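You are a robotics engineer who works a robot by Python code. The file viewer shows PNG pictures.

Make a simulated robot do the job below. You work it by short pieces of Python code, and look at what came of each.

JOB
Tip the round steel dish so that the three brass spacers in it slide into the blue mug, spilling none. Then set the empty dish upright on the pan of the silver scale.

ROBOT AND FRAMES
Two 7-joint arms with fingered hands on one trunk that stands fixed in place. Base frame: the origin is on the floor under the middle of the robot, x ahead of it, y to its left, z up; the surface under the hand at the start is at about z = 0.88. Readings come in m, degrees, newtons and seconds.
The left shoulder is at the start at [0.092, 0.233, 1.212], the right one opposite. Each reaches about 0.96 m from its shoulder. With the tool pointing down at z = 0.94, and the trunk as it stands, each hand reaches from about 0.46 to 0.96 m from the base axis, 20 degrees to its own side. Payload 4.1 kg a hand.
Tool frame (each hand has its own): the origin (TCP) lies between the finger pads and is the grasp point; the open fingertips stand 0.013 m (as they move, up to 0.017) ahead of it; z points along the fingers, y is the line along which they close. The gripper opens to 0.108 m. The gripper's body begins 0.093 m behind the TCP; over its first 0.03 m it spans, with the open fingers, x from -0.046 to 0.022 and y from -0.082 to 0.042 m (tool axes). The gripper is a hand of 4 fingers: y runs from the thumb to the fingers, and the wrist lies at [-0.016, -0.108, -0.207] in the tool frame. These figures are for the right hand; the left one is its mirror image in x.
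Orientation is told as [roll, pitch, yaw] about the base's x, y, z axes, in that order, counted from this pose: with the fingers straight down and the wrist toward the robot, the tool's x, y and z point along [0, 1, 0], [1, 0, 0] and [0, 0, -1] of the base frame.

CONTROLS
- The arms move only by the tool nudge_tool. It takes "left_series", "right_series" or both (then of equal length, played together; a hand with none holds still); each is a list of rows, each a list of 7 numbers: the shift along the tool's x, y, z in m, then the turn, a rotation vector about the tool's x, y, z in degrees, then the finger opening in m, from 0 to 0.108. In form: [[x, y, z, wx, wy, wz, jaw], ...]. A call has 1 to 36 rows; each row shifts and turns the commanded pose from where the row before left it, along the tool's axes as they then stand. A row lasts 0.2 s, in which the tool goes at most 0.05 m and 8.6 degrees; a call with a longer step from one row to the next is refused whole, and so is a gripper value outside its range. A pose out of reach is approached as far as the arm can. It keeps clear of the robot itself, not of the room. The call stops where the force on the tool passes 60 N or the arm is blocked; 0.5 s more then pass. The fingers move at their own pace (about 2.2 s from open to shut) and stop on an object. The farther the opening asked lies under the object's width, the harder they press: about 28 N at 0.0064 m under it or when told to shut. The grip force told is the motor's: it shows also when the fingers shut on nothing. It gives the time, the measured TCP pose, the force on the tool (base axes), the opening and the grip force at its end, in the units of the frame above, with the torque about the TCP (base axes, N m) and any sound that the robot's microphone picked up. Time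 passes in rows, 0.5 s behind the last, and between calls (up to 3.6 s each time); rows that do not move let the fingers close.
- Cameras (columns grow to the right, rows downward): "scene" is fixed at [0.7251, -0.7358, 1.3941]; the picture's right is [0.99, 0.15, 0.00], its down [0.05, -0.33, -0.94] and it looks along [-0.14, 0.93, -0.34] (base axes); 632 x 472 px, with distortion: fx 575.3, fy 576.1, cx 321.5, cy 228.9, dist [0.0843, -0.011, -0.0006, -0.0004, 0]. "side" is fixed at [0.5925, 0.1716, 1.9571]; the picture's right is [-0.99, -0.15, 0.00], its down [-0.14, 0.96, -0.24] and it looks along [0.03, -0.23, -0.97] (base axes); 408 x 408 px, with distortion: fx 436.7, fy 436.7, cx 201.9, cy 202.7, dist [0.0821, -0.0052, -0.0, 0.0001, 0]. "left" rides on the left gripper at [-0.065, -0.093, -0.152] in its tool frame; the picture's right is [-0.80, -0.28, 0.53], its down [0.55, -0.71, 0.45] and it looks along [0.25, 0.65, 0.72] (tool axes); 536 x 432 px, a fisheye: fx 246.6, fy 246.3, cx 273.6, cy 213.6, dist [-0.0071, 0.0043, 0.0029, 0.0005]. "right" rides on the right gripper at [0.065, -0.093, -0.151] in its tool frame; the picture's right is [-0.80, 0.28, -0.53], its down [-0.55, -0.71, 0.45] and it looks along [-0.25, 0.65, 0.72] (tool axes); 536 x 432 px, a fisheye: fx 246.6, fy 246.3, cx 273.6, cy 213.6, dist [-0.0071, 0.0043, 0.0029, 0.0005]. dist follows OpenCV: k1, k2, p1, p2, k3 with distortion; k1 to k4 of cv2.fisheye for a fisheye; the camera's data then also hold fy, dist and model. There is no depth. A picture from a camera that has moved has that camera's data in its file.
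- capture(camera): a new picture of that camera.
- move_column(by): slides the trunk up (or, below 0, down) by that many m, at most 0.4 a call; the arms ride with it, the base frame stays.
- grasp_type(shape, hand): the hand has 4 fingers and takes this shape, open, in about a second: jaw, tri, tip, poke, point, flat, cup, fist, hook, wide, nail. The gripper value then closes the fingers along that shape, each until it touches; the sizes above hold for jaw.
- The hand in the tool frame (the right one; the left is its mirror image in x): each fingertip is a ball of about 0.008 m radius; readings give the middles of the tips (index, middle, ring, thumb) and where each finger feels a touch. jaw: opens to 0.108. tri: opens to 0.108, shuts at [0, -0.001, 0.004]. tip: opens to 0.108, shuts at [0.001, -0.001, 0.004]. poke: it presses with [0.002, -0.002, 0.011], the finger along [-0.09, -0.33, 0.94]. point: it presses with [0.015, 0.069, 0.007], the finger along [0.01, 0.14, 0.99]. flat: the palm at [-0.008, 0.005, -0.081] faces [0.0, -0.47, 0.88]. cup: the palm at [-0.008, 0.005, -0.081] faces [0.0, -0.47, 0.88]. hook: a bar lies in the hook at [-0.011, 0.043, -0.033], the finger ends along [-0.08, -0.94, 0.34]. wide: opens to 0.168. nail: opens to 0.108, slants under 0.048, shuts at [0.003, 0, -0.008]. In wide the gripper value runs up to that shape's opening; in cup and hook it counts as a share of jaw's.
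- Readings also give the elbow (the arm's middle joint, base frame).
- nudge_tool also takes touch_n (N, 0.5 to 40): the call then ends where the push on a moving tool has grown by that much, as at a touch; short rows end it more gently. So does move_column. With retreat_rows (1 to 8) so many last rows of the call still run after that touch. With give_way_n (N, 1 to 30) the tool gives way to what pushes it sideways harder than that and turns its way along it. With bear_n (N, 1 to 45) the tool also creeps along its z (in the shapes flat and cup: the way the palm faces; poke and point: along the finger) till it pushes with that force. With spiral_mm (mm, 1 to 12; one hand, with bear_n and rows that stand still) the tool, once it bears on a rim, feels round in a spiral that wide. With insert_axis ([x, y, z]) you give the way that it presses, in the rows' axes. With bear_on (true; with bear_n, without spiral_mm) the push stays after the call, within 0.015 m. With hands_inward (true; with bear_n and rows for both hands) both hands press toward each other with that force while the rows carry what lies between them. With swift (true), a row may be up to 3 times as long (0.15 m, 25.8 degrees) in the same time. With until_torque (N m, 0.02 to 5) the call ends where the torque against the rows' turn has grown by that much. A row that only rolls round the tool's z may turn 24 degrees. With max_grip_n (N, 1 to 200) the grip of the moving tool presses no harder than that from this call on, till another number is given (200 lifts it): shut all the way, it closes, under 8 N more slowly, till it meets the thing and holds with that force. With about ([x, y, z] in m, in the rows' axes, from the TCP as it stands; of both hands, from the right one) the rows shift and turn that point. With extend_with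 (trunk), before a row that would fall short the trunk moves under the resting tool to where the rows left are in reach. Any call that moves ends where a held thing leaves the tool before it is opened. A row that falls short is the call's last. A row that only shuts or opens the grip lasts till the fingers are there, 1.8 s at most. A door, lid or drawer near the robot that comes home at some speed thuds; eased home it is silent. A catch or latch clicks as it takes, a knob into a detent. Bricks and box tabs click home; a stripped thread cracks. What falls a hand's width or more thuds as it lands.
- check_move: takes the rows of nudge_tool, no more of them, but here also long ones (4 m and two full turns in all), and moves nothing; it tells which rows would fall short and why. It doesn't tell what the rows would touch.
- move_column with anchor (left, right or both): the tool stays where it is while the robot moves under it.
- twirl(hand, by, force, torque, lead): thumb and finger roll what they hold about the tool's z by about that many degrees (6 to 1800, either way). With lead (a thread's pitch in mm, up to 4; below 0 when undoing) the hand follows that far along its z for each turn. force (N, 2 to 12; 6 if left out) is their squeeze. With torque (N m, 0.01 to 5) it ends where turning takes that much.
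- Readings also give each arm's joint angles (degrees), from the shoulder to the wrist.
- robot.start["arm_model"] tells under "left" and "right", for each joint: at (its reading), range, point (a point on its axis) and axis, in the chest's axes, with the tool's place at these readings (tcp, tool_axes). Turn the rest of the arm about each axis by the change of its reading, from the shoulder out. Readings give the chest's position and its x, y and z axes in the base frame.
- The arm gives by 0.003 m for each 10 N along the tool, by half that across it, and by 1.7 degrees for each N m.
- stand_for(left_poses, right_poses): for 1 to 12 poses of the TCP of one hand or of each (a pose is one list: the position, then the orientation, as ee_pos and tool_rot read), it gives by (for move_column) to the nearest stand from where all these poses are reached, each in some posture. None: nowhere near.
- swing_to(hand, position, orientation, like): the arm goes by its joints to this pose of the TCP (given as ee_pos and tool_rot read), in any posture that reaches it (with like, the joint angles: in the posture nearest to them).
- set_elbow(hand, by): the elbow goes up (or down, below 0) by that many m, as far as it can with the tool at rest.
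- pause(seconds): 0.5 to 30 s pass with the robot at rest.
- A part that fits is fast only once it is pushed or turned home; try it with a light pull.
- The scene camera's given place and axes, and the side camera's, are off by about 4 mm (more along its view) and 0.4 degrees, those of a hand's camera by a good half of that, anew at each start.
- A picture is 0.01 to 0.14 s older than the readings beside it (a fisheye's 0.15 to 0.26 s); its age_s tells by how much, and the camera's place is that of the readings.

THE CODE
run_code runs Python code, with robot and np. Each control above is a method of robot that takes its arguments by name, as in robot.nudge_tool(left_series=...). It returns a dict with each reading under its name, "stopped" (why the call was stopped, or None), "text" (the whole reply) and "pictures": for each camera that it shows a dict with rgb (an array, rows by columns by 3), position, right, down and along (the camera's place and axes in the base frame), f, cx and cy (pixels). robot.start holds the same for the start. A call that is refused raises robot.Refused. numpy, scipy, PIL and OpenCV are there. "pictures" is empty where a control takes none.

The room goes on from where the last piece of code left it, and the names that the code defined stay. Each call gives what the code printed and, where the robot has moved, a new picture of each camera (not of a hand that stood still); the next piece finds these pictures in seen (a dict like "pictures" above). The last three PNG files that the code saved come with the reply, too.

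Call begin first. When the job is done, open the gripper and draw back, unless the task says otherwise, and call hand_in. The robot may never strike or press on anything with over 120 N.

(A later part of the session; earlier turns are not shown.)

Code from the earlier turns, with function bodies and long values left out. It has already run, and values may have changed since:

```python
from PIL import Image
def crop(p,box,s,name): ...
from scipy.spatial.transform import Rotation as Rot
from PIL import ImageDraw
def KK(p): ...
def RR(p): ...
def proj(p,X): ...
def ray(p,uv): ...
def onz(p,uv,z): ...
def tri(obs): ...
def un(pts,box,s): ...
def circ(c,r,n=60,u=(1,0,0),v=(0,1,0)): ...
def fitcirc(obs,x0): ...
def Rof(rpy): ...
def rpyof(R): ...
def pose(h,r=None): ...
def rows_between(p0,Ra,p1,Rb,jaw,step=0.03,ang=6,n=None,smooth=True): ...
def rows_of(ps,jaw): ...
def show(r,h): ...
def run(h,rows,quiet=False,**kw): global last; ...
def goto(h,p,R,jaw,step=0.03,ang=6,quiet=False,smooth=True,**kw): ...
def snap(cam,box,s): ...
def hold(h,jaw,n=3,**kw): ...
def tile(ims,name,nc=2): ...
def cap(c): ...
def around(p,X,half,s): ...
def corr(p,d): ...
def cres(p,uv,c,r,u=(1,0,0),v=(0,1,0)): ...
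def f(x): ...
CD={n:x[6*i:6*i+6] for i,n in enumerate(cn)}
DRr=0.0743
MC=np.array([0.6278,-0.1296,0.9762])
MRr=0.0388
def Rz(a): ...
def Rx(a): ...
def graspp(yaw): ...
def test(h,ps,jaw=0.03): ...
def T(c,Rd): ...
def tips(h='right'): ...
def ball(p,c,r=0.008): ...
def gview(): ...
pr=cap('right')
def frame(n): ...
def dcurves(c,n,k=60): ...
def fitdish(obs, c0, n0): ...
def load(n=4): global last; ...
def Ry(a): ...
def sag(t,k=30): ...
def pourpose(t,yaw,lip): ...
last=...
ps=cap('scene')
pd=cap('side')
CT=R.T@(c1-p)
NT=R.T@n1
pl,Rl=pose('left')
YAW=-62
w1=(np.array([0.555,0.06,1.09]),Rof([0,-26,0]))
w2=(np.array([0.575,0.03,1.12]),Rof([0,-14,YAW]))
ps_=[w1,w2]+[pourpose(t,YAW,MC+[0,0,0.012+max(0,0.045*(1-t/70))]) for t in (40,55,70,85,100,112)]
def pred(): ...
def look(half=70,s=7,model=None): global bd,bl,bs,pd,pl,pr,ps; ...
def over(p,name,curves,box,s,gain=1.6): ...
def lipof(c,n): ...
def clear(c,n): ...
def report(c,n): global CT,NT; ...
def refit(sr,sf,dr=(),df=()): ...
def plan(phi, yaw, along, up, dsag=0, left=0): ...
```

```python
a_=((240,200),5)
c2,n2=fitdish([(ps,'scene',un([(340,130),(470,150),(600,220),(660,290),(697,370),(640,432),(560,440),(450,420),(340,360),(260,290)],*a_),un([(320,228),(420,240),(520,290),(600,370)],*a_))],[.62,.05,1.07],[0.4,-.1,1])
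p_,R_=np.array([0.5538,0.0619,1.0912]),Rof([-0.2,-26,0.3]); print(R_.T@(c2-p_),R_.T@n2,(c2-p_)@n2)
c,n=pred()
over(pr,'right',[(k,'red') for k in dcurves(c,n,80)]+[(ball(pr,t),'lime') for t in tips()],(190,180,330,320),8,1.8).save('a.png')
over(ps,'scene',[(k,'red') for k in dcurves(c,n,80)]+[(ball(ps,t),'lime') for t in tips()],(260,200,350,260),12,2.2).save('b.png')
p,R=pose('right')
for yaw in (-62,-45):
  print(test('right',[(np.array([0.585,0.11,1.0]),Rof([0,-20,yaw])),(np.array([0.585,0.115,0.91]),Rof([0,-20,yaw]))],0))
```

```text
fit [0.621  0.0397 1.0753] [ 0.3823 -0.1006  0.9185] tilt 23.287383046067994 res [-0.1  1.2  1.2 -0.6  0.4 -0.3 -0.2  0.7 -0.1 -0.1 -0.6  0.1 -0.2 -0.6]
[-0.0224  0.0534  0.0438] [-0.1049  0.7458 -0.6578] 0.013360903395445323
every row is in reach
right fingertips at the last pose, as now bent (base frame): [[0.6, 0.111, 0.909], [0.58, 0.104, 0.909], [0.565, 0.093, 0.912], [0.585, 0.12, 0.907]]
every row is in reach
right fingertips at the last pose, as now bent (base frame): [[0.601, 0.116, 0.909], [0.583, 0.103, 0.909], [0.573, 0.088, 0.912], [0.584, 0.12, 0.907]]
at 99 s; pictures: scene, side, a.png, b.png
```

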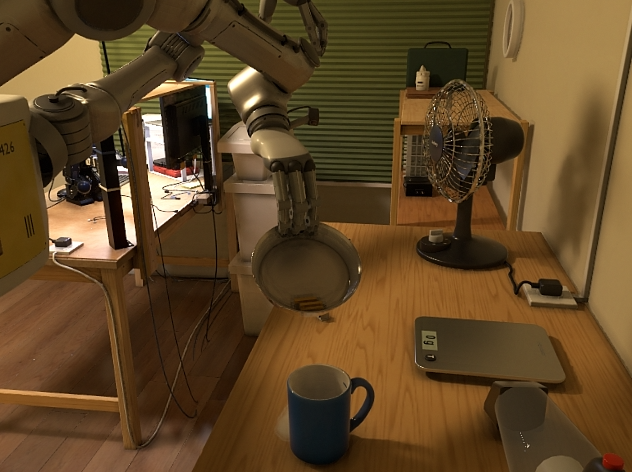

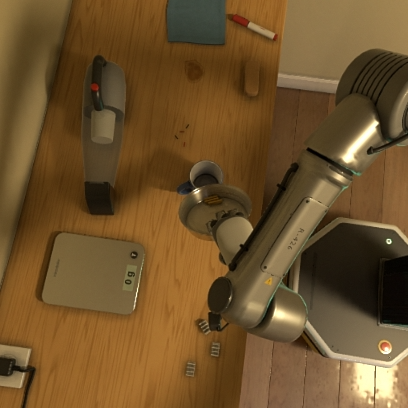

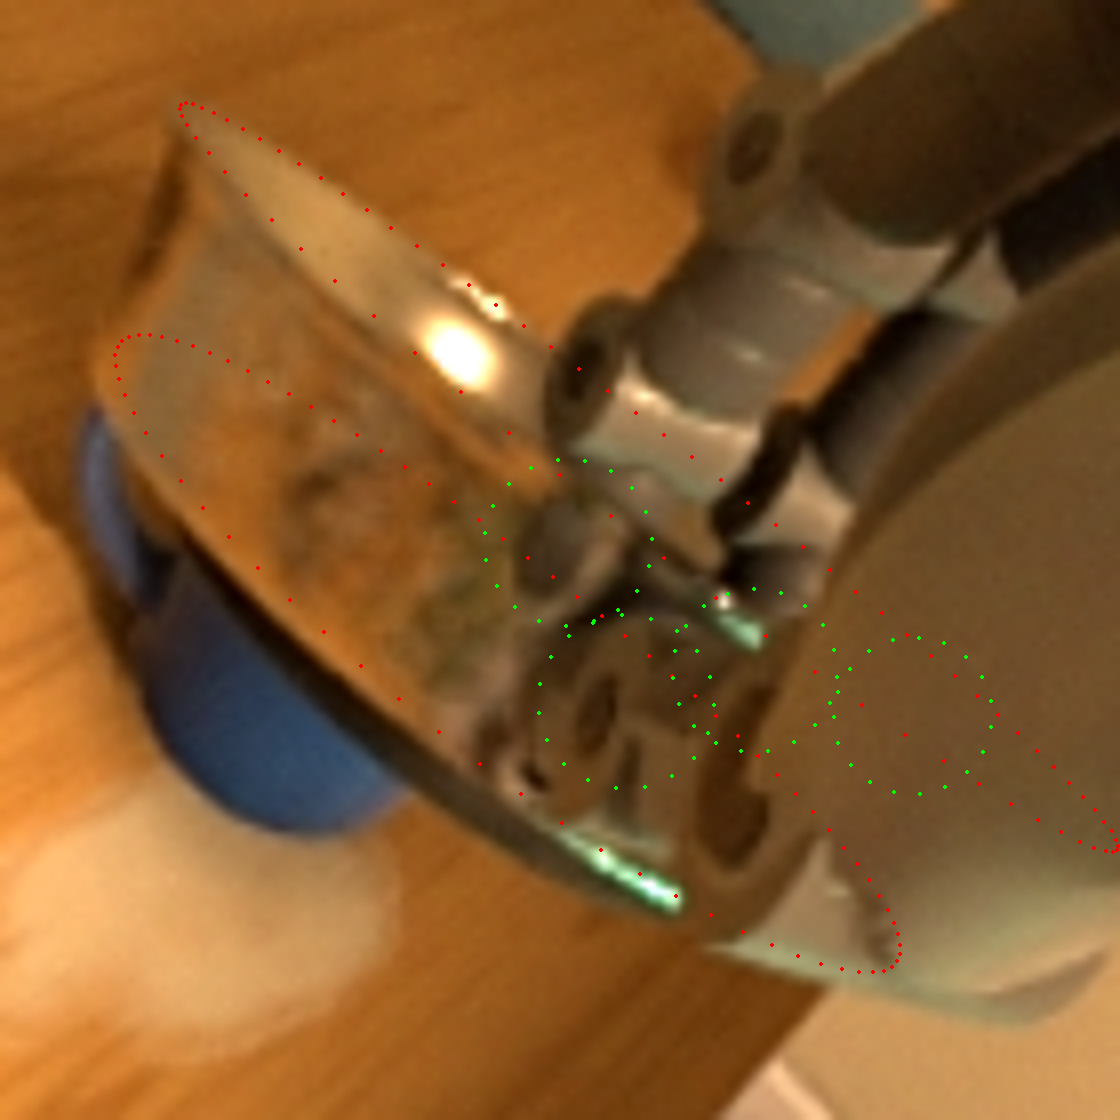

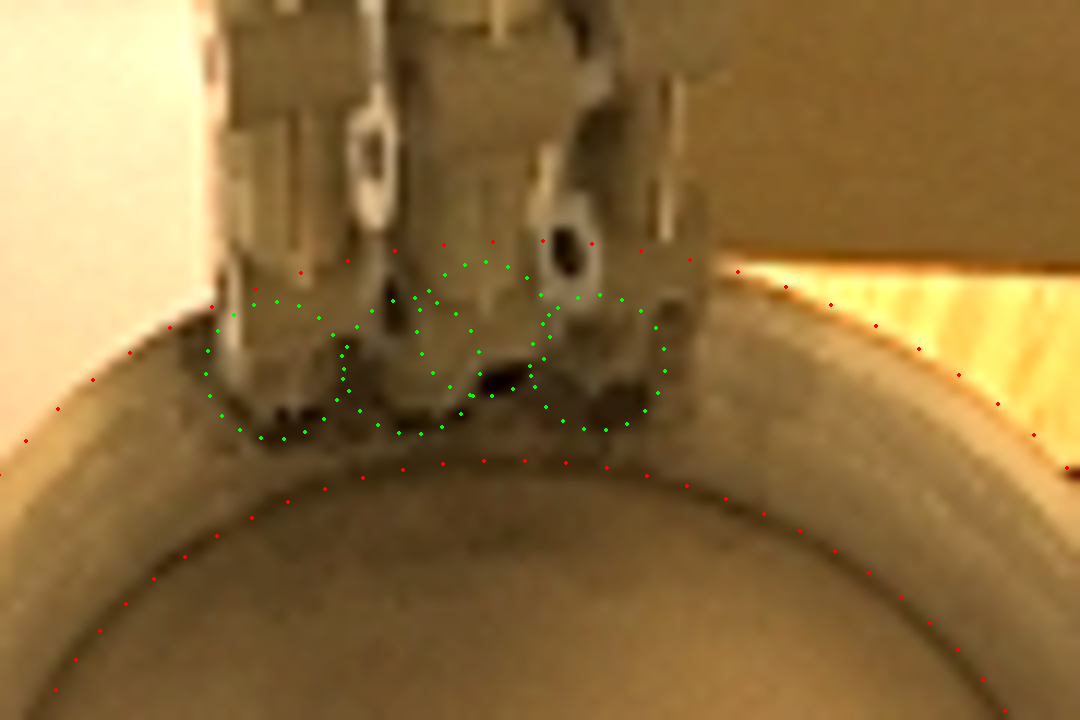

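```python
p,R=pose('right')
goto('right',[0.592,0.09,0.992],R,0,step=0.016)
c,n=pred(); print(clear(c,n))
ps=cap('scene'); pr=cap('right')
over(ps,'scene',[(k,'red') for k in dcurves(c,n,60)],(245,270,395,420),6).save('a.png')
over(pr,'right',[(k,'red') for k in dcurves(c,n,80)],(190,180,330,320),6,1.8).save('b.png')
```

```text
clock: 101.9
right_ee_pos: [0.5929, 0.0905, 0.991]
right_tool_rot: [-0.1, -13.7, -62.0]
right_contact_force: [-1.3, -0.1, -3.3]
right_ft_torque: [0.18, 0.04, 0.01]
right_width: 0.0032
right_grip_force: 27.9
right_shape: jaw
right_fingertips: [[0.013, 0.0092, 0.0038], [-0.0105, 0.0075, 0.0028], [-0.0273, 0.0122, 0.0013], [0.0013, -0.0057, 0.0019]]
right_touch: [[0.0129, 0.0051, 0.0017], [-0.0104, 0.0016, 0.0], [-0.0292, 0.0079, -0.0011], [0.0014, -0.0018, 0.0048]]
right_joint angles: [118.5, 1.3, -113.7, 62.4, -81.3, 96.9, -44.9]
right_elbow: [0.4126, -0.0559, 1.3374]
right joints allow a turn about the tool's z of: [260.0, -120.0]
trunk travel left (down, up): [-0.7, 0.24]
(np.float64(0.08347142070523612), np.float64(0.8946548235923423))
at 102 s; pictures: scene, right, side, a.png, b.png
```

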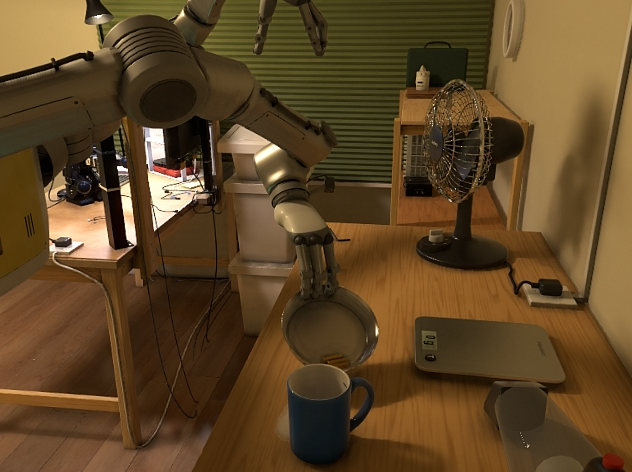

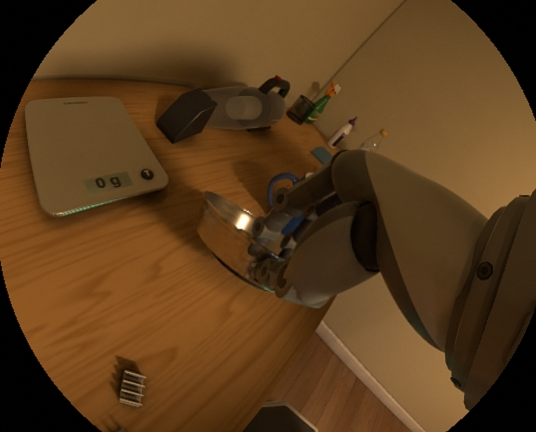

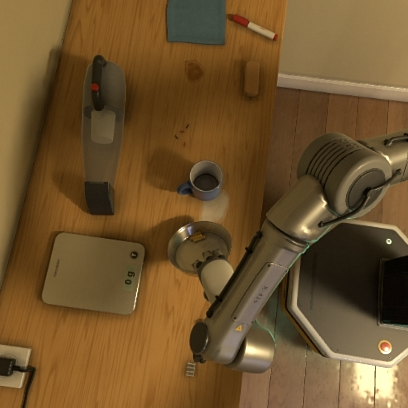

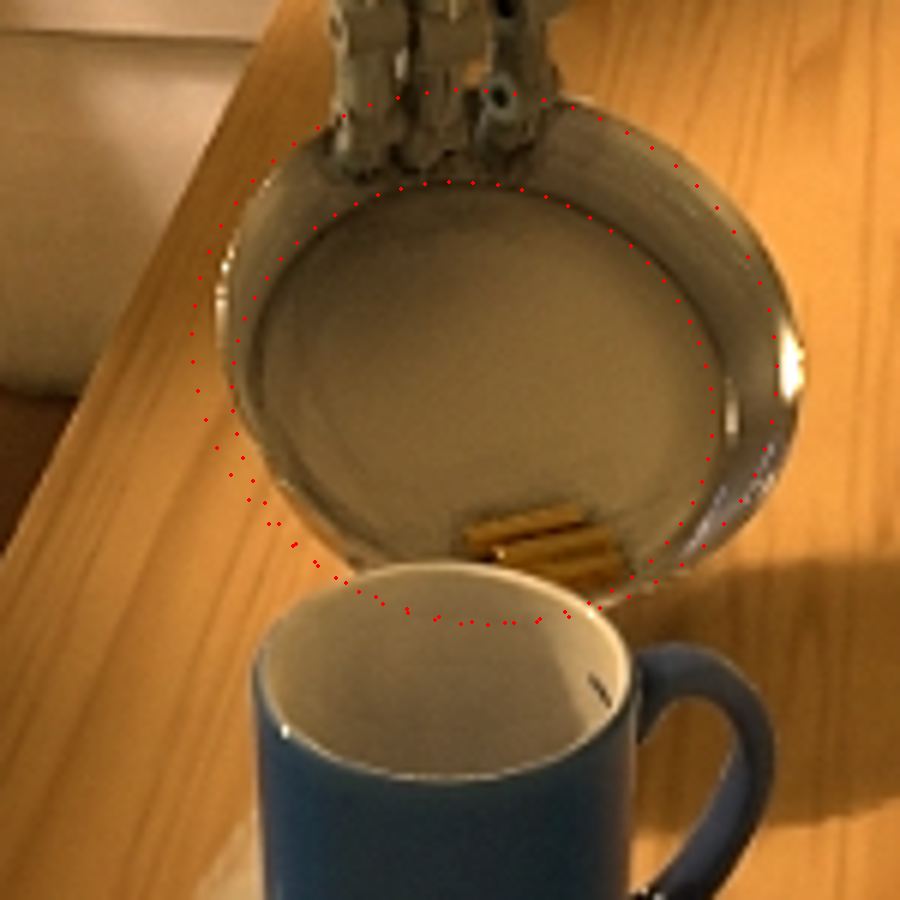

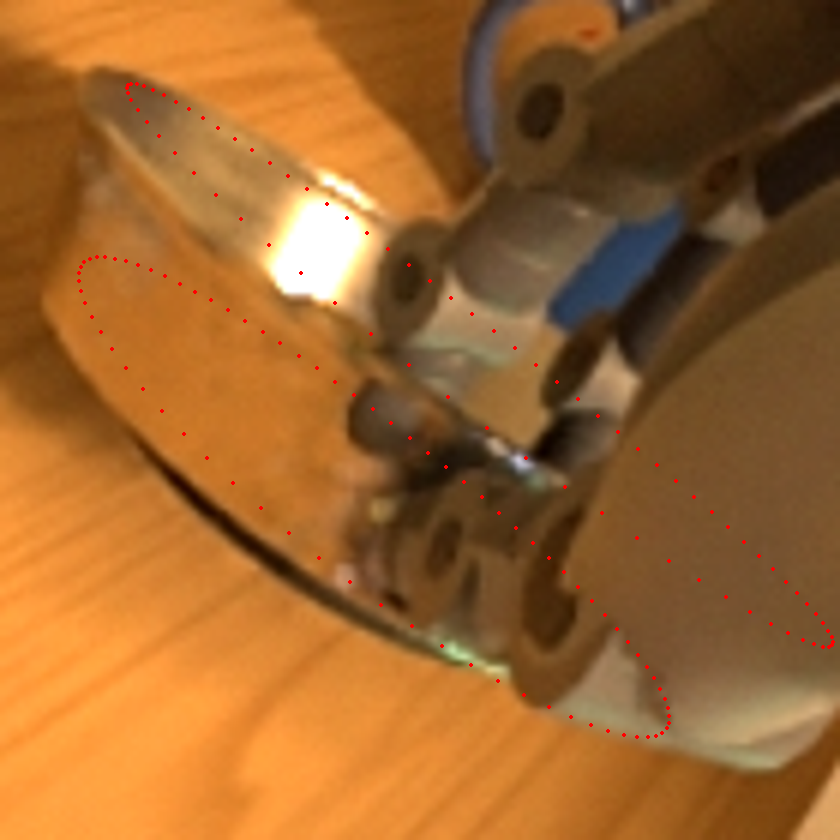

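```python
p,R=pose('right')
hd=np.radians(-63); dirv=np.array([np.cos(hd),np.sin(hd),0])
def hv(t): t=np.radians(t); return 0.124*np.cos(t)-0.033*np.sin(t),0.124*np.sin(t)+0.033*np.cos(t)
t0=32; foot=np.array([p[0],p[1],0.881])+dirv*hv(t0)[0]
seq=[(p,R)]
for z in np.linspace(p[2],0.881+hv(t0)[1],6)[1:]: seq.append((np.array([p[0],p[1],z]),R))
for t in np.linspace(t0,4,15)[1:]:
    h,v=hv(t); seq.append((foot-dirv*h+[0,0,v],Rof([0,-13.7-6.3*(t0-t)/(t0-4),YAW])))
print(seq[-1][0])
run('right',rows_of(seq,0),touch_n=8)
ps=cap('scene'); pr=cap('right')
over(ps,'scene',[],(245,270,395,420),6).save('a.png')
over(pr,'right',[],(170,140,350,320),5,1.8).save('b.png')
```

```text
[0.5776 0.1205 0.9226]
clock: 106.2
right_ee_pos: [0.5749, 0.1206, 0.9227]
right_tool_rot: [0.1, -20.0, -62.2]
right_contact_force: [0.2, 0.0, -1.6]
right_ft_torque: [0.02, 0.03, -0.08]
right_width: 0.0041
right_grip_force: 28.6
right_shape: jaw
right_fingertips: [[0.0082, 0.0074, 0.0037], [-0.009, 0.0062, 0.002], [-0.0288, 0.0091, 0.0003], [0.0013, -0.0057, 0.0019]]
right_touch: [[0.009, 0.0046, 0.0027], [-0.0075, 0.0001, 0.0021], [-0.0288, 0.0029, -0.0007], [0.0003, -0.0008, 0.0019]]
right_joint angles: [102.1, -7.4, -98.6, 52.6, -106.9, 112.4, -43.4]
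right_elbow: [0.4198, -0.0308, 1.2267]
right joints allow a turn about the tool's z of: [30.0, -130.0]
trunk travel left (down, up): [-0.7, 0.24]
at 106 s; pictures: scene, right, side, a.png, b.png
```

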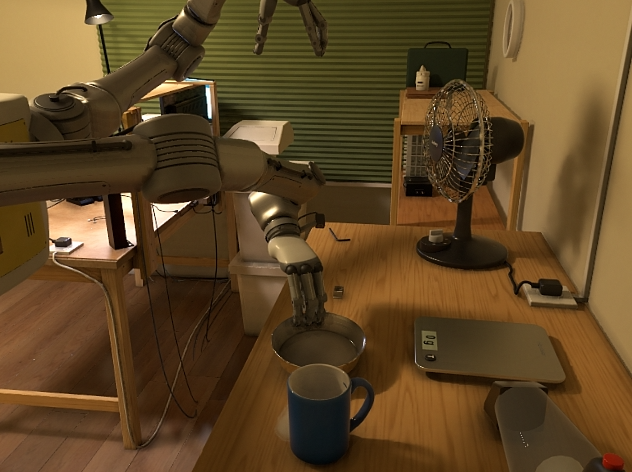

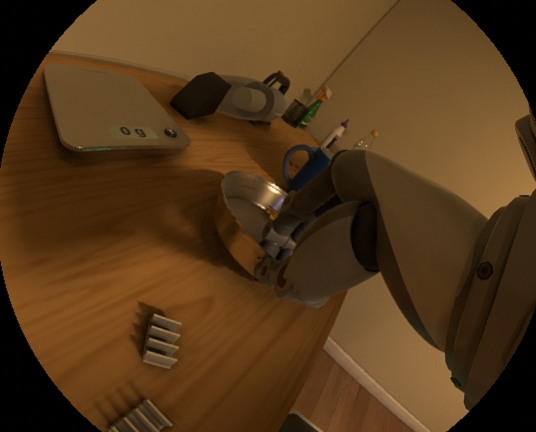

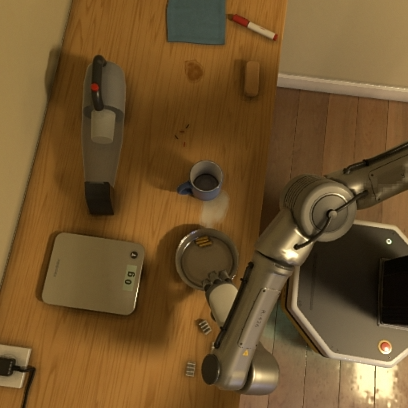

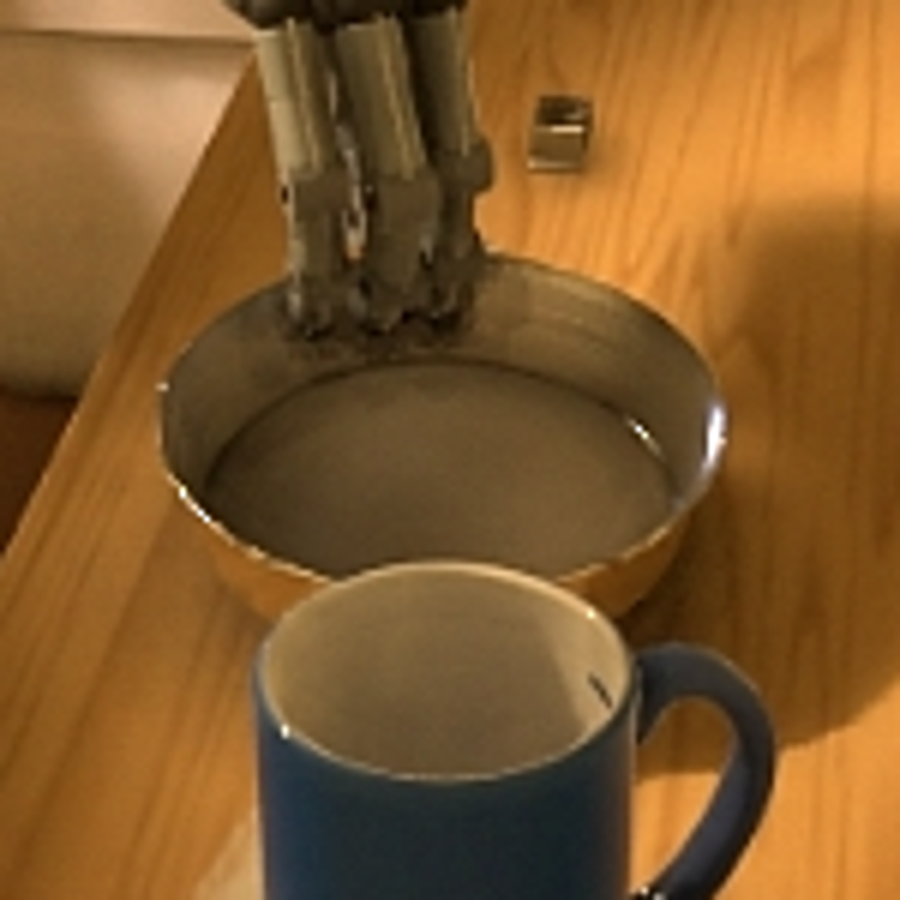

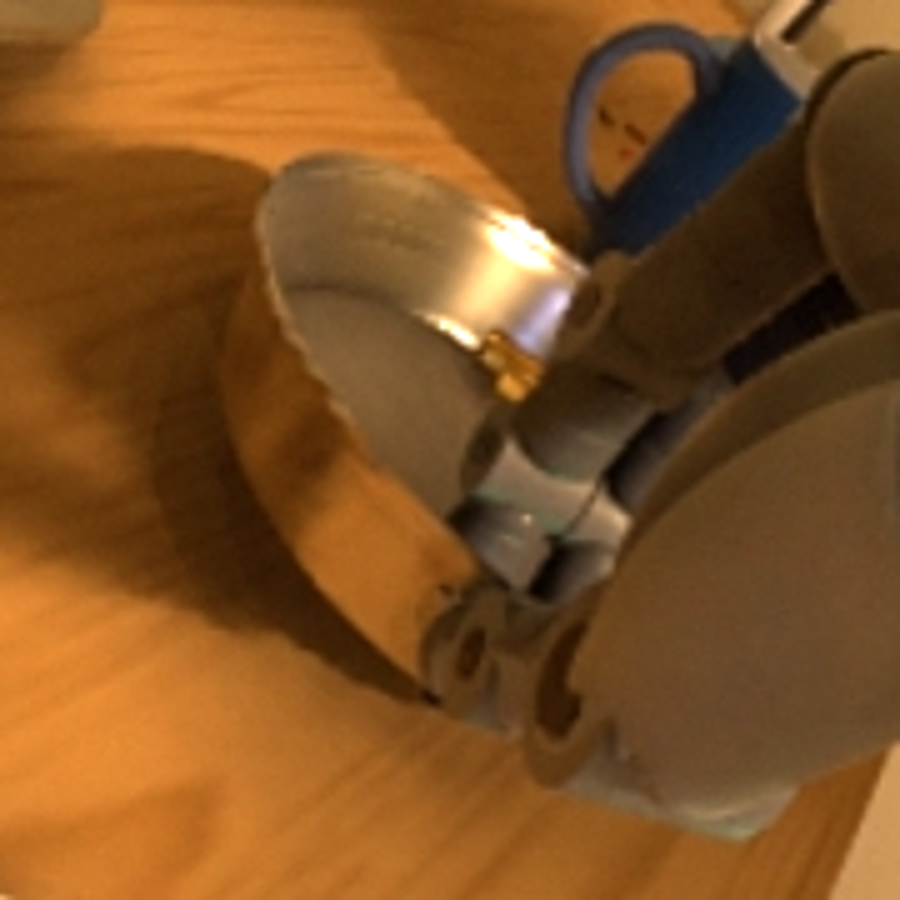

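```python
p,R=pose('right')
goto('right',p+[0,0,-0.009],R,0,step=0.0015,smooth=False,touch_n=3.5,quiet=True); print(last['stopped'],pose('right')[0]); load(2)
run('right',[[0,0,0,0,0,0,j] for j in (0.004,0.008,0.012,0.018,0.024,0.028,0.028)])
ps=cap('scene'); pd=cap('side'); pr=cap('right'); bs=(245,270,395,420); bd=(160,210,260,310)
over(ps,'scene',[],bs,6).save('a.png'); over(pd,'side',[],bd,8).save('b.png')
```

```text
None [0.5763 0.1205 0.9137]
F [-1.225  1.325 -0.56 ] M [-0.005 -0.005 -0.035]
clock: 112.1
right_ee_pos: [0.5782, 0.1197, 0.9125]
right_tool_rot: [0.2, -19.9, -62.3]
right_contact_force: [0.3, -0.4, -0.7]
right_mean force: [-0.13, 0.38, 0.02]
right_ft_torque: [0.0, -0.01, -0.01]
right_width: 0.0247
right_grip_force: 0.0
right_shape: jaw
right_fingertips: [[0.0077, 0.0215, 0.0049], [-0.0088, 0.0208, 0.0041], [-0.0279, 0.0222, 0.0003], [-0.0013, -0.0223, 0.0034]]
right_joint angles: [101.2, -8.1, -99.3, 51.7, -107.3, 111.6, -43.4]
right_elbow: [0.4208, -0.0336, 1.2173]
right joints allow a turn about the tool's z of: [30.0, -130.0]
trunk travel left (down, up): [-0.7, 0.24]
at 112 s; pictures: scene, right, side, a.png, b.png
```

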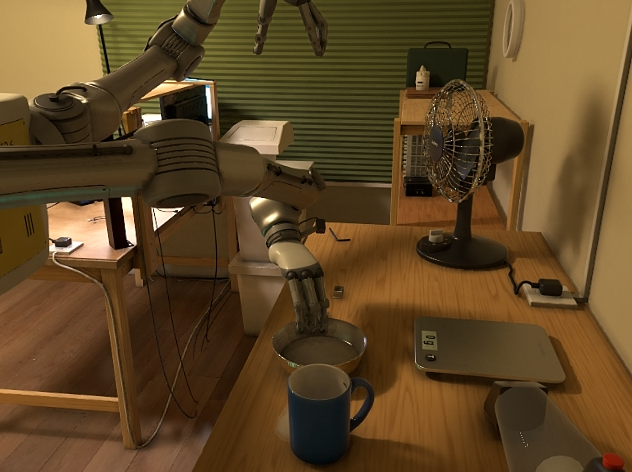

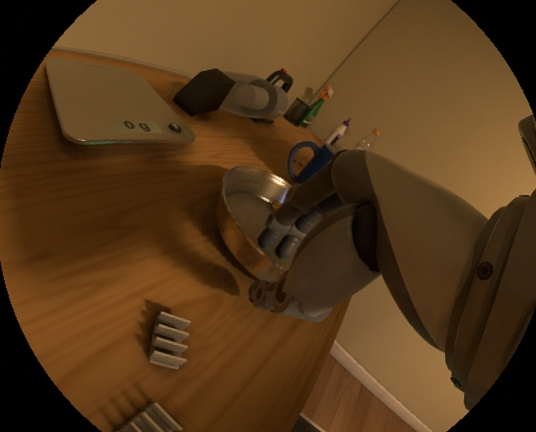

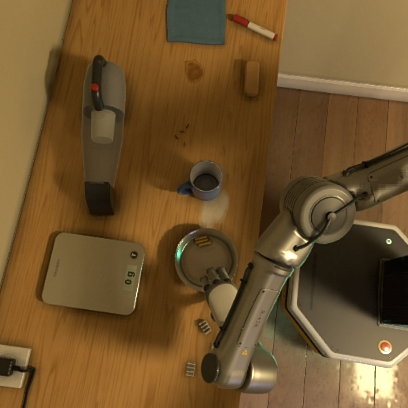

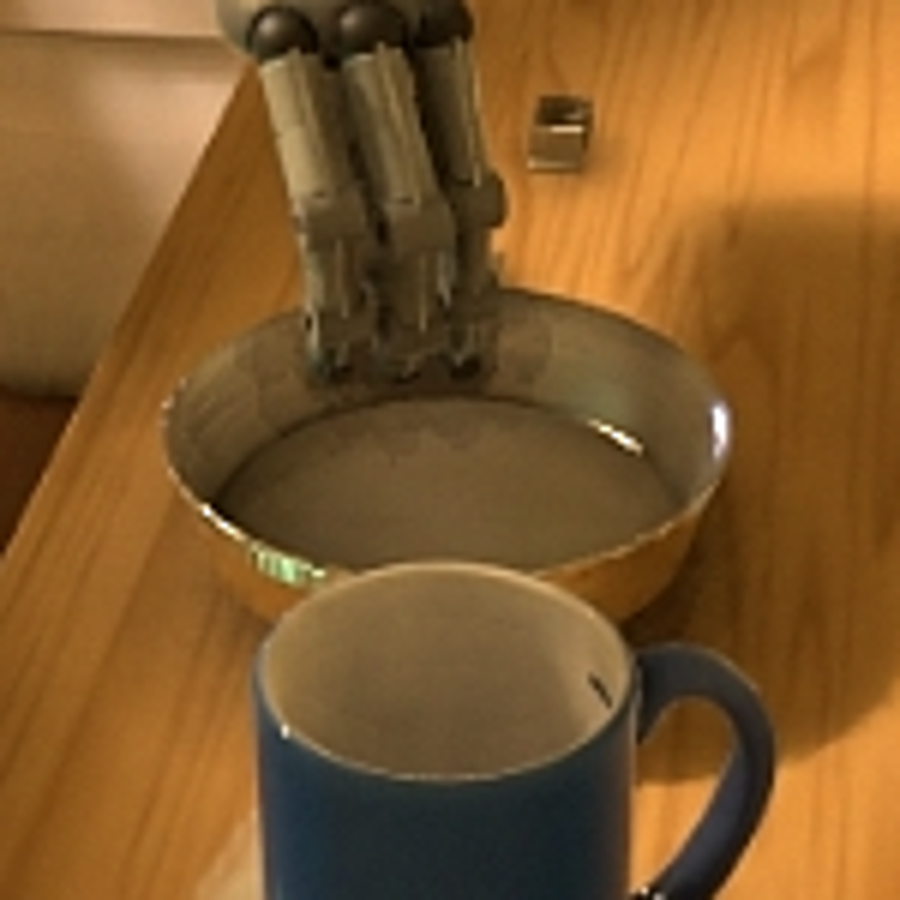

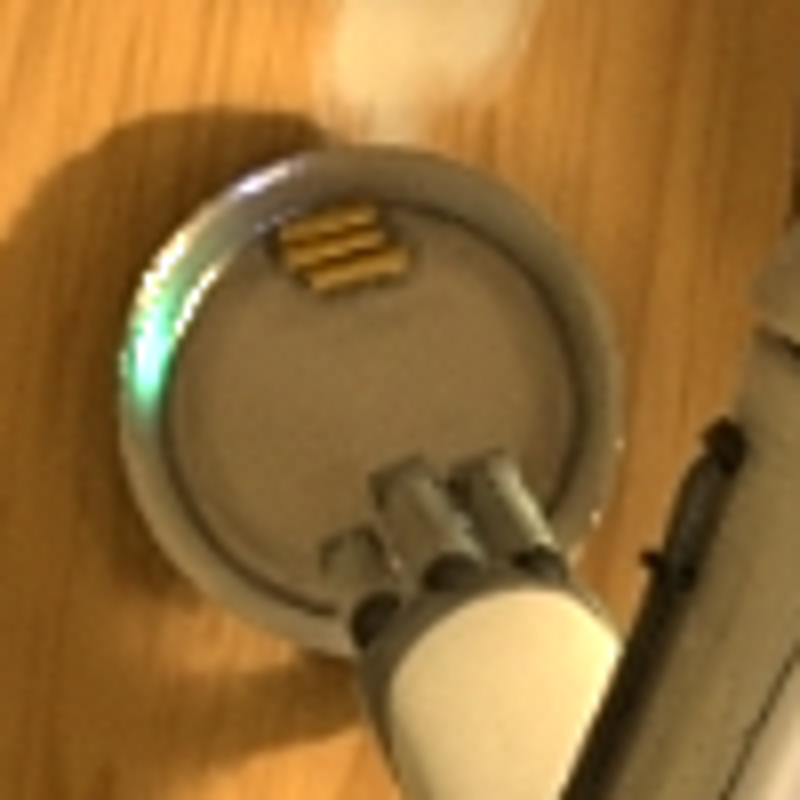

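```python
c,n=fitdish([(ps,'scene',un([(164,425),(731,430),(510,285),(650,335),(250,330),(205,510),(300,565),(600,557),(700,490)],bs,6),un([(440,397),(290,432),(600,428)],bs,6)),(pd,'side',un([(119,400),(624,400),(370,144),(200,215),(545,215),(195,580),(597,517)],bd,8),un([(165,410),(577,410),(410,205),(290,600)],bd,8))],[.6,.05,.923],[0,0,1])
DC2=c.copy()
p,R=pose('right'); print('depth at set-down',DC2[2]-p[2])
goto('right',p-0.03*R[:,2],R,0.028,step=0.012,quiet=True)
goto('right',p+[0,0.0,0.13],Rof([0,-15,YAW]),0.028,quiet=True)
ims=[]
for sh in ('jaw','tri','tip'):
    last=robot.grasp_type(shape=sh,hand='right')
    for j in (0.03,0.004,0):
        hold('right',j,4); print(sh,j,last['right_width'],last['right_grip_force'],last['right_fingertips'])
    ims.append(over(cap('right'),'right',[],(220,140,400,330),3,1.8)); ims.append(over(cap('scene'),'scene',[],(250,160,340,255),6,2.2))
    hold('right',0.04,3)
tile([ims[i] for i in (0,2,4,1,3,5)],'a.png',3)
```

```text
fit [0.5992 0.0559 0.9227] [-0.007   0.0009  1.    ] tilt 0.40354301529859854 res [-0.   0.2  1.  -0.6  0.1 -0.5  0.5 -0.  -0.9 -0.  -0.2 -0.3  0.  -0.3  0.2 -0.2 -0.1 -0.1 -0.2 -0.2 -0.3 -0.2 -0.2]
depth at set-down 0.010180131244774349
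jaw 0.03 0.0314 0.1 [[0.0074, 0.022, 0.0034], [-0.009, 0.0214, 0.0041], [-0.028, 0.0242, -0.0001], [-0.0011, -0.0223, 0.0025]]
jaw 0.004 0.0058 0.1 [[0.009, 0.0094, 0.0036], [-0.0101, 0.0107, 0.0044], [-0.0278, 0.0099, 0.0004], [0.0012, -0.0096, 0.0028]]
jaw 0 0.0 28.0 [[0.0092, 0.0069, 0.0052], [-0.0102, -0.0052, 0.0002], [-0.0279, 0.0035, 0.0002], [0.0031, 0.0018, 0.0005]]
tri 0.03 0.0286 0.0 [[0.0097, 0.0224, 0.004], [-0.0085, 0.0236, 0.0055], [-0.0273, -0.0081, -0.0596], [-0.0006, -0.0239, 0.0037]]
tri 0.004 0.006 0.0 [[0.0083, 0.0094, 0.0044], [-0.0094, 0.0095, 0.0047], [-0.0273, -0.0081, -0.0596], [0.001, -0.0111, 0.0034]]
tri 0 0.0 28.1 [[0.0113, 0.006, 0.0057], [-0.0114, -0.0114, -0.0037], [-0.0273, -0.0061, -0.0678], [0.0035, 0.0018, 0.0]]
tip 0.03 0.0276 0.1 [[-0.0001, 0.0222, 0.0056], [-0.0103, -0.0034, -0.0512], [-0.0267, -0.0076, -0.0586], [-0.0011, -0.0233, 0.0031]]
tip 0.004 0.0038 0.0 [[0.0008, 0.0092, 0.0051], [-0.0103, -0.0034, -0.0512], [-0.0272, -0.0088, -0.0603], [0.0011, -0.011, 0.0025]]
tip 0 0.0 28.1 [[0.0022, 0.0044, 0.0037], [-0.0104, -0.0037, -0.0574], [-0.027, -0.0079, -0.0663], [0.0028, -0.0048, 0.0027]]
at 140 s; pictures: scene, right, side, a.png
```

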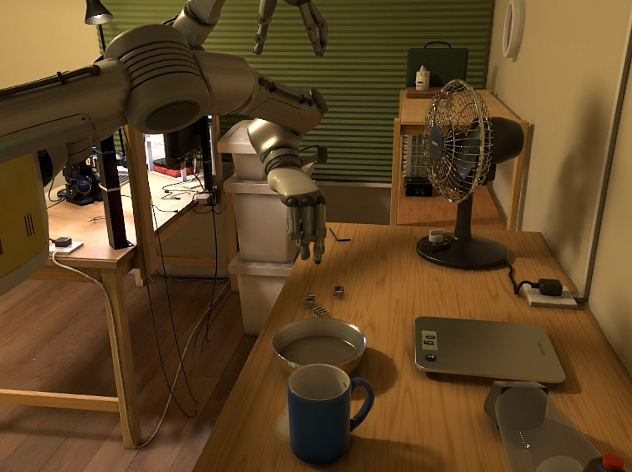

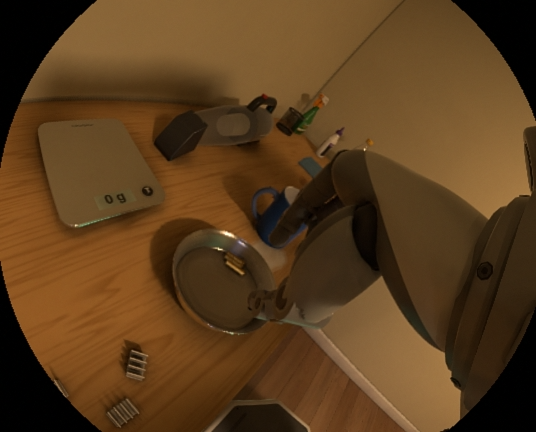

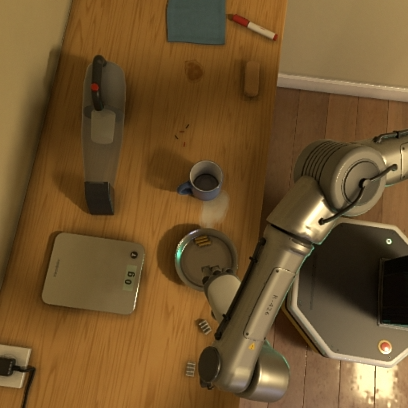

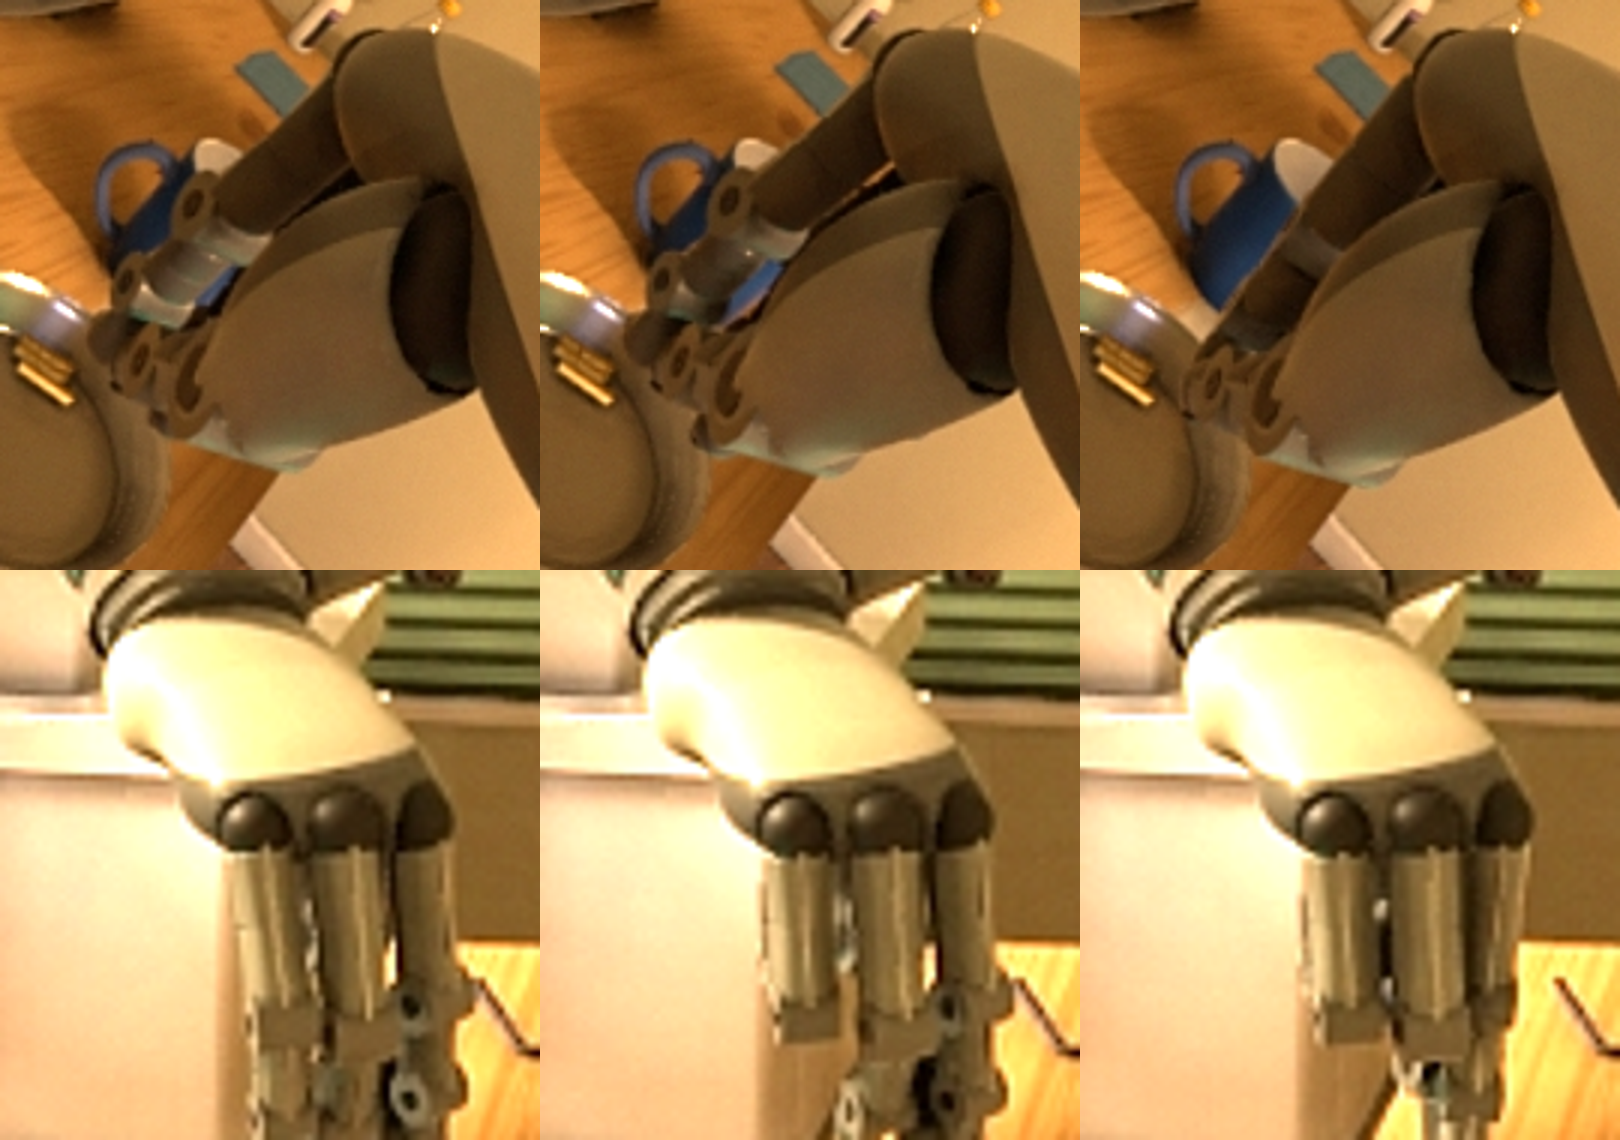

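```python
last=robot.grasp_type(shape='tri',hand='right'); hold('right',0.03,3)
last=robot.move_column(by=0.1); print(last['stopped'])
DC2[2]=0.923
def graspp(yaw,c,xo=0.0,depth=0.0185):
    R=Rof([0,-20,yaw]); p=c+Rz(yaw)@np.array([-(0.0736-depth*0.364),xo,-depth]); return p,R
pg,Rg=graspp(YAW,DC2,0.001)
ps_=[(pg-0.05*Rg[:,2],Rg),(pg,Rg),(pg+[0,0,0.1],Rg)]+[pourpose(t,YAW,MC+[0,0,0.012+max(0,0.045*(1-t/70))]) for t in (40,55,70,85,100,112)]
print(test('right',ps_,0.03))
goto('right',pg-0.06*Rg[:,2],Rg,0.03,quiet=True)
goto('right',pg-0.03*Rg[:,2],Rg,0.03,step=0.01,quiet=True); print(pose('right')[0]-(pg-0.03*Rg[:,2]))
goto('right',pg,Rg,0.028,step=0.005,touch_n=2.5)
print(pg,pose('right')[0]-pg)
ps=cap('scene'); pr=cap('right')
over(ps,'scene',[(k,'red') for k in dcurves(DC2,np.array([0,0,1.]))]+[(ball(ps,t),'lime') for t in tips()],(255,280,385,390),7).save('a.png')
over(pr,'right',[(k,'red') for k in dcurves(DC2,np.array([0,0,1.]))]+[(ball(pr,t),'lime') for t in tips()],(190,150,350,330),5,2).save('b.png')
```

```text
None
every row is in reach
right fingertips at the last pose, as now bent (base frame): [[0.649, -0.149, 1.109], [0.632, -0.158, 1.109], [0.649, -0.228, 1.116], [0.646, -0.168, 1.151]]
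[ 0.001  -0.0024 -0.0009]
clock: 151.1
right_ee_pos: [0.5682, 0.1184, 0.9037]
right_tool_rot: [0.1, -19.9, -62.1]
right_contact_force: [0.2, 0.9, 0.1]
right_ft_torque: [-0.02, -0.02, 0.02]
right_width: 0.0281
right_grip_force: 0.0
right_shape: tri
right_fingertips: [[0.0097, 0.0211, 0.004], [-0.0096, 0.0214, 0.0046], [-0.0266, -0.0076, -0.0603], [-0.0008, -0.0222, 0.0028]]
right_joint angles: [84.8, -13.8, -93.9, 43.1, -126.6, 111.3, -44.8]
right_elbow: [0.4024, -0.0269, 1.219]
right joints allow a turn about the tool's z of: [10.0, -130.0]
trunk travel left (down, up): [-0.8, 0.14]
[0.5687 0.1154 0.9045] [-0.0005  0.003  -0.0008]
at 151 s; pictures: scene, right, left, side, a.png, b.png
```

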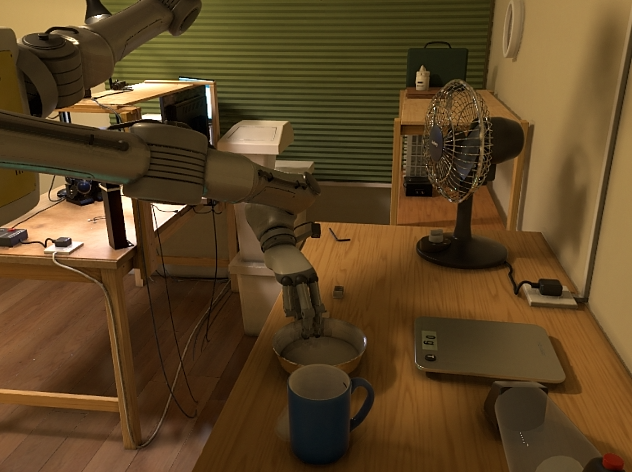

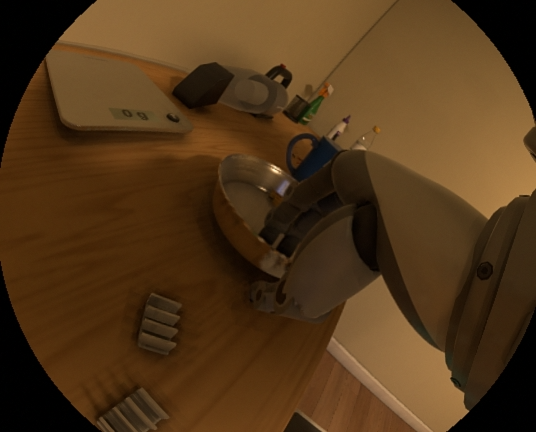

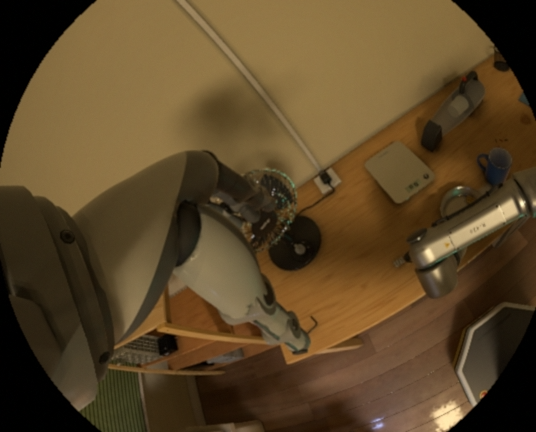

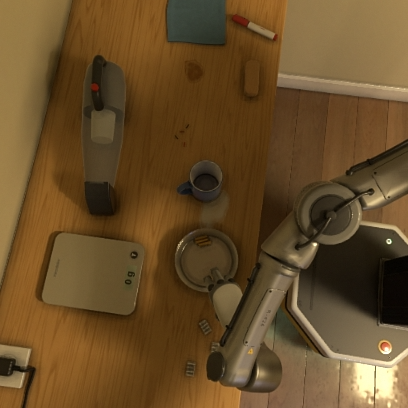

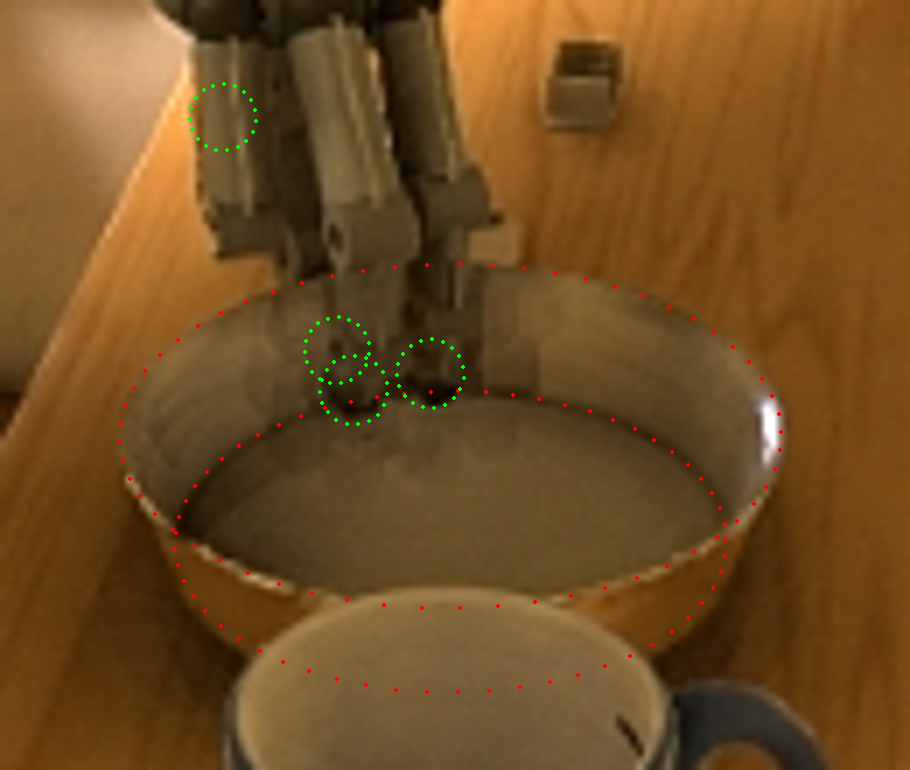

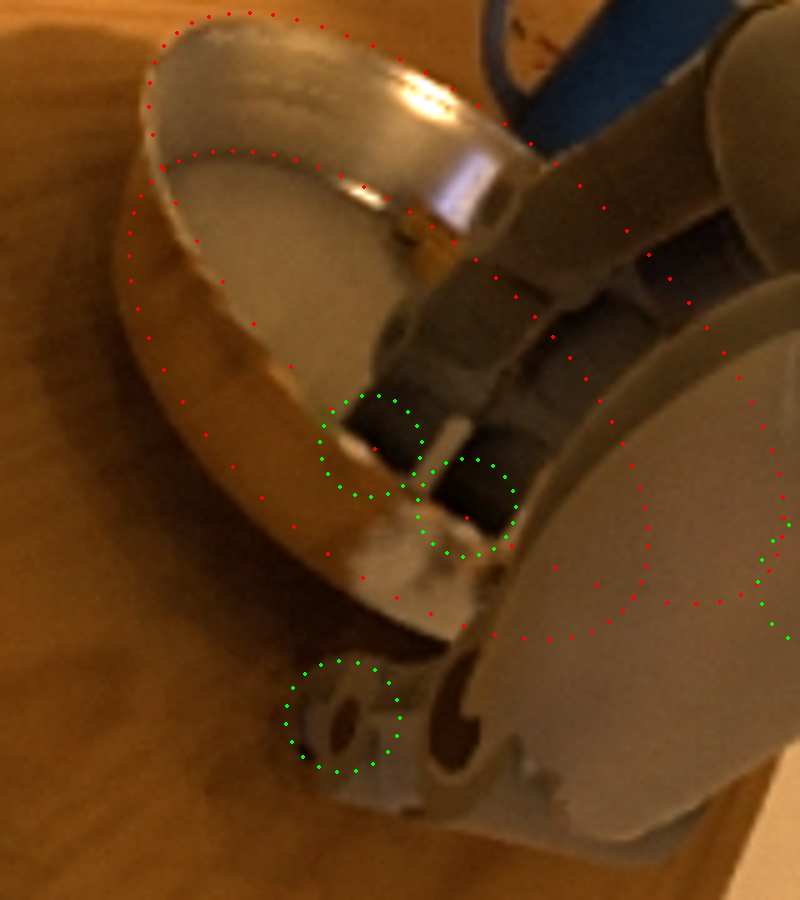

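```python
run('right',[[0,0.002,0,0,0,0,0.026]]+[[0,0,0,0,0,0,j] for j in (0.022,0.018,0.014,0.010,0.006,0.003,0,0,0)])
PG,RG=pose('right'); CT=RG.T@(DC2-PG); NT=RG.T@np.array([0,0,1.])
hd=np.radians(YAW); dirv=np.array([np.cos(hd),np.sin(hd),0])
def hv(t,b=0.023): t=np.radians(t); return 0.122*np.cos(t)-b*np.sin(t),0.122*np.sin(t)+b*np.cos(t)
seq=[(PG+dirv*(hv(0)[0]-hv(t)[0])+[0,0,hv(t)[1]-hv(0)[1]],RG) for t in (0,1,3,6,9,12,15,18,21,24,27,30)]
seq+=[(seq[-1][0]+[0,0,z],RG) for z in (0.006,0.012,0.017,0.02)]
run('right',rows_of(seq,0)+[[0]*7]*2)
Q=Rot.from_rotvec([np.radians(28),0,0]).as_matrix(); CT=Q@CT; NT=Q@NT
def look(model=None):
    global ps,pd,pr,bs,bd
    c,n=model or pred()
    ps=cap('scene'); pd=cap('side'); pr=cap('right')
    cv=[(k,'red') for k in dcurves(c,n,30)]+[(circ(MC,MRr,20),'lime')]
    def bx(p,X,h): u=np.round(proj(p,X)[0]).astype(int); return (int(u[0]-h),int(u[1]-h),int(u[0]+h),int(u[1]+h))
    m=(3*c+MC)/4
    bs=bx(ps,m,90); bd=bx(pd,m,65)
    over(ps,'scene',cv,bs,6).save('a.png')
    over(pd,'side',cv,bd,5).save('b.png')
    over(pr,'right',cv,(170,140,370,340),4,1.8).save('c.png')
look()
```

```text
clock: 154.5
right_ee_pos: [0.5698, 0.1165, 0.9053]
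right_tool_rot: [0.0, -20.0, -62.0]
right_contact_force: [1.2, -0.6, 0.1]
right_mean force: [0.39, -0.52, 0.0]
right_ft_torque: [-0.03, -0.01, 0.02]
right_width: 0.0049
right_grip_force: 28.0
right_shape: tri
right_fingertips: [[0.0089, 0.0093, 0.0031], [-0.0109, 0.009, 0.0033], [-0.0274, -0.0048, -0.07], [0.0021, -0.0047, 0.0017]]
right_touch: [[0.0108, 0.0038, 0.003], [-0.0121, 0.0042, 0.0026], -, [0.0012, 0.0001, 0.0009]]
right_joint angles: [84.9, -13.4, -94.0, 43.6, -126.5, 111.4, -44.7]
right_elbow: [0.4051, -0.0313, 1.2197]
right joints allow a turn about the tool's z of: [10.0, -130.0]
trunk travel left (down, up): [-0.8, 0.14]
clock: 158.4
right_ee_pos: [0.5816, 0.0925, 0.983]
right_tool_rot: [-0.2, -20.0, -61.9]
right_contact_force: [0.3, 0.2, -3.2]
right_mean force: [0.09, -0.13, -3.07]
right_ft_torque: [0.2, 0.08, -0.02]
right_width: 0.005
right_grip_force: 27.9
right_shape: tri
right_fingertips: [[0.0081, 0.0103, 0.0045], [-0.0123, 0.0084, 0.004], [-0.027, -0.0041, -0.0705], [0.0021, -0.0047, 0.0017]]
right_touch: [[0.0084, 0.0056, 0.0025], [-0.0133, 0.0042, 0.0015], -, [0.0009, -0.0004, 0.0033]]
right_joint angles: [93.0, -4.2, -92.7, 56.7, -119.2, 115.5, -43.3]
right_elbow: [0.4362, -0.0691, 1.2795]
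right joints allow a turn about the tool's z of: [50.0, -130.0]
trunk travel left (down, up): [-0.8, 0.14]
at 158 s; pictures: scene, right, side, a.png, b.png, c.png
```

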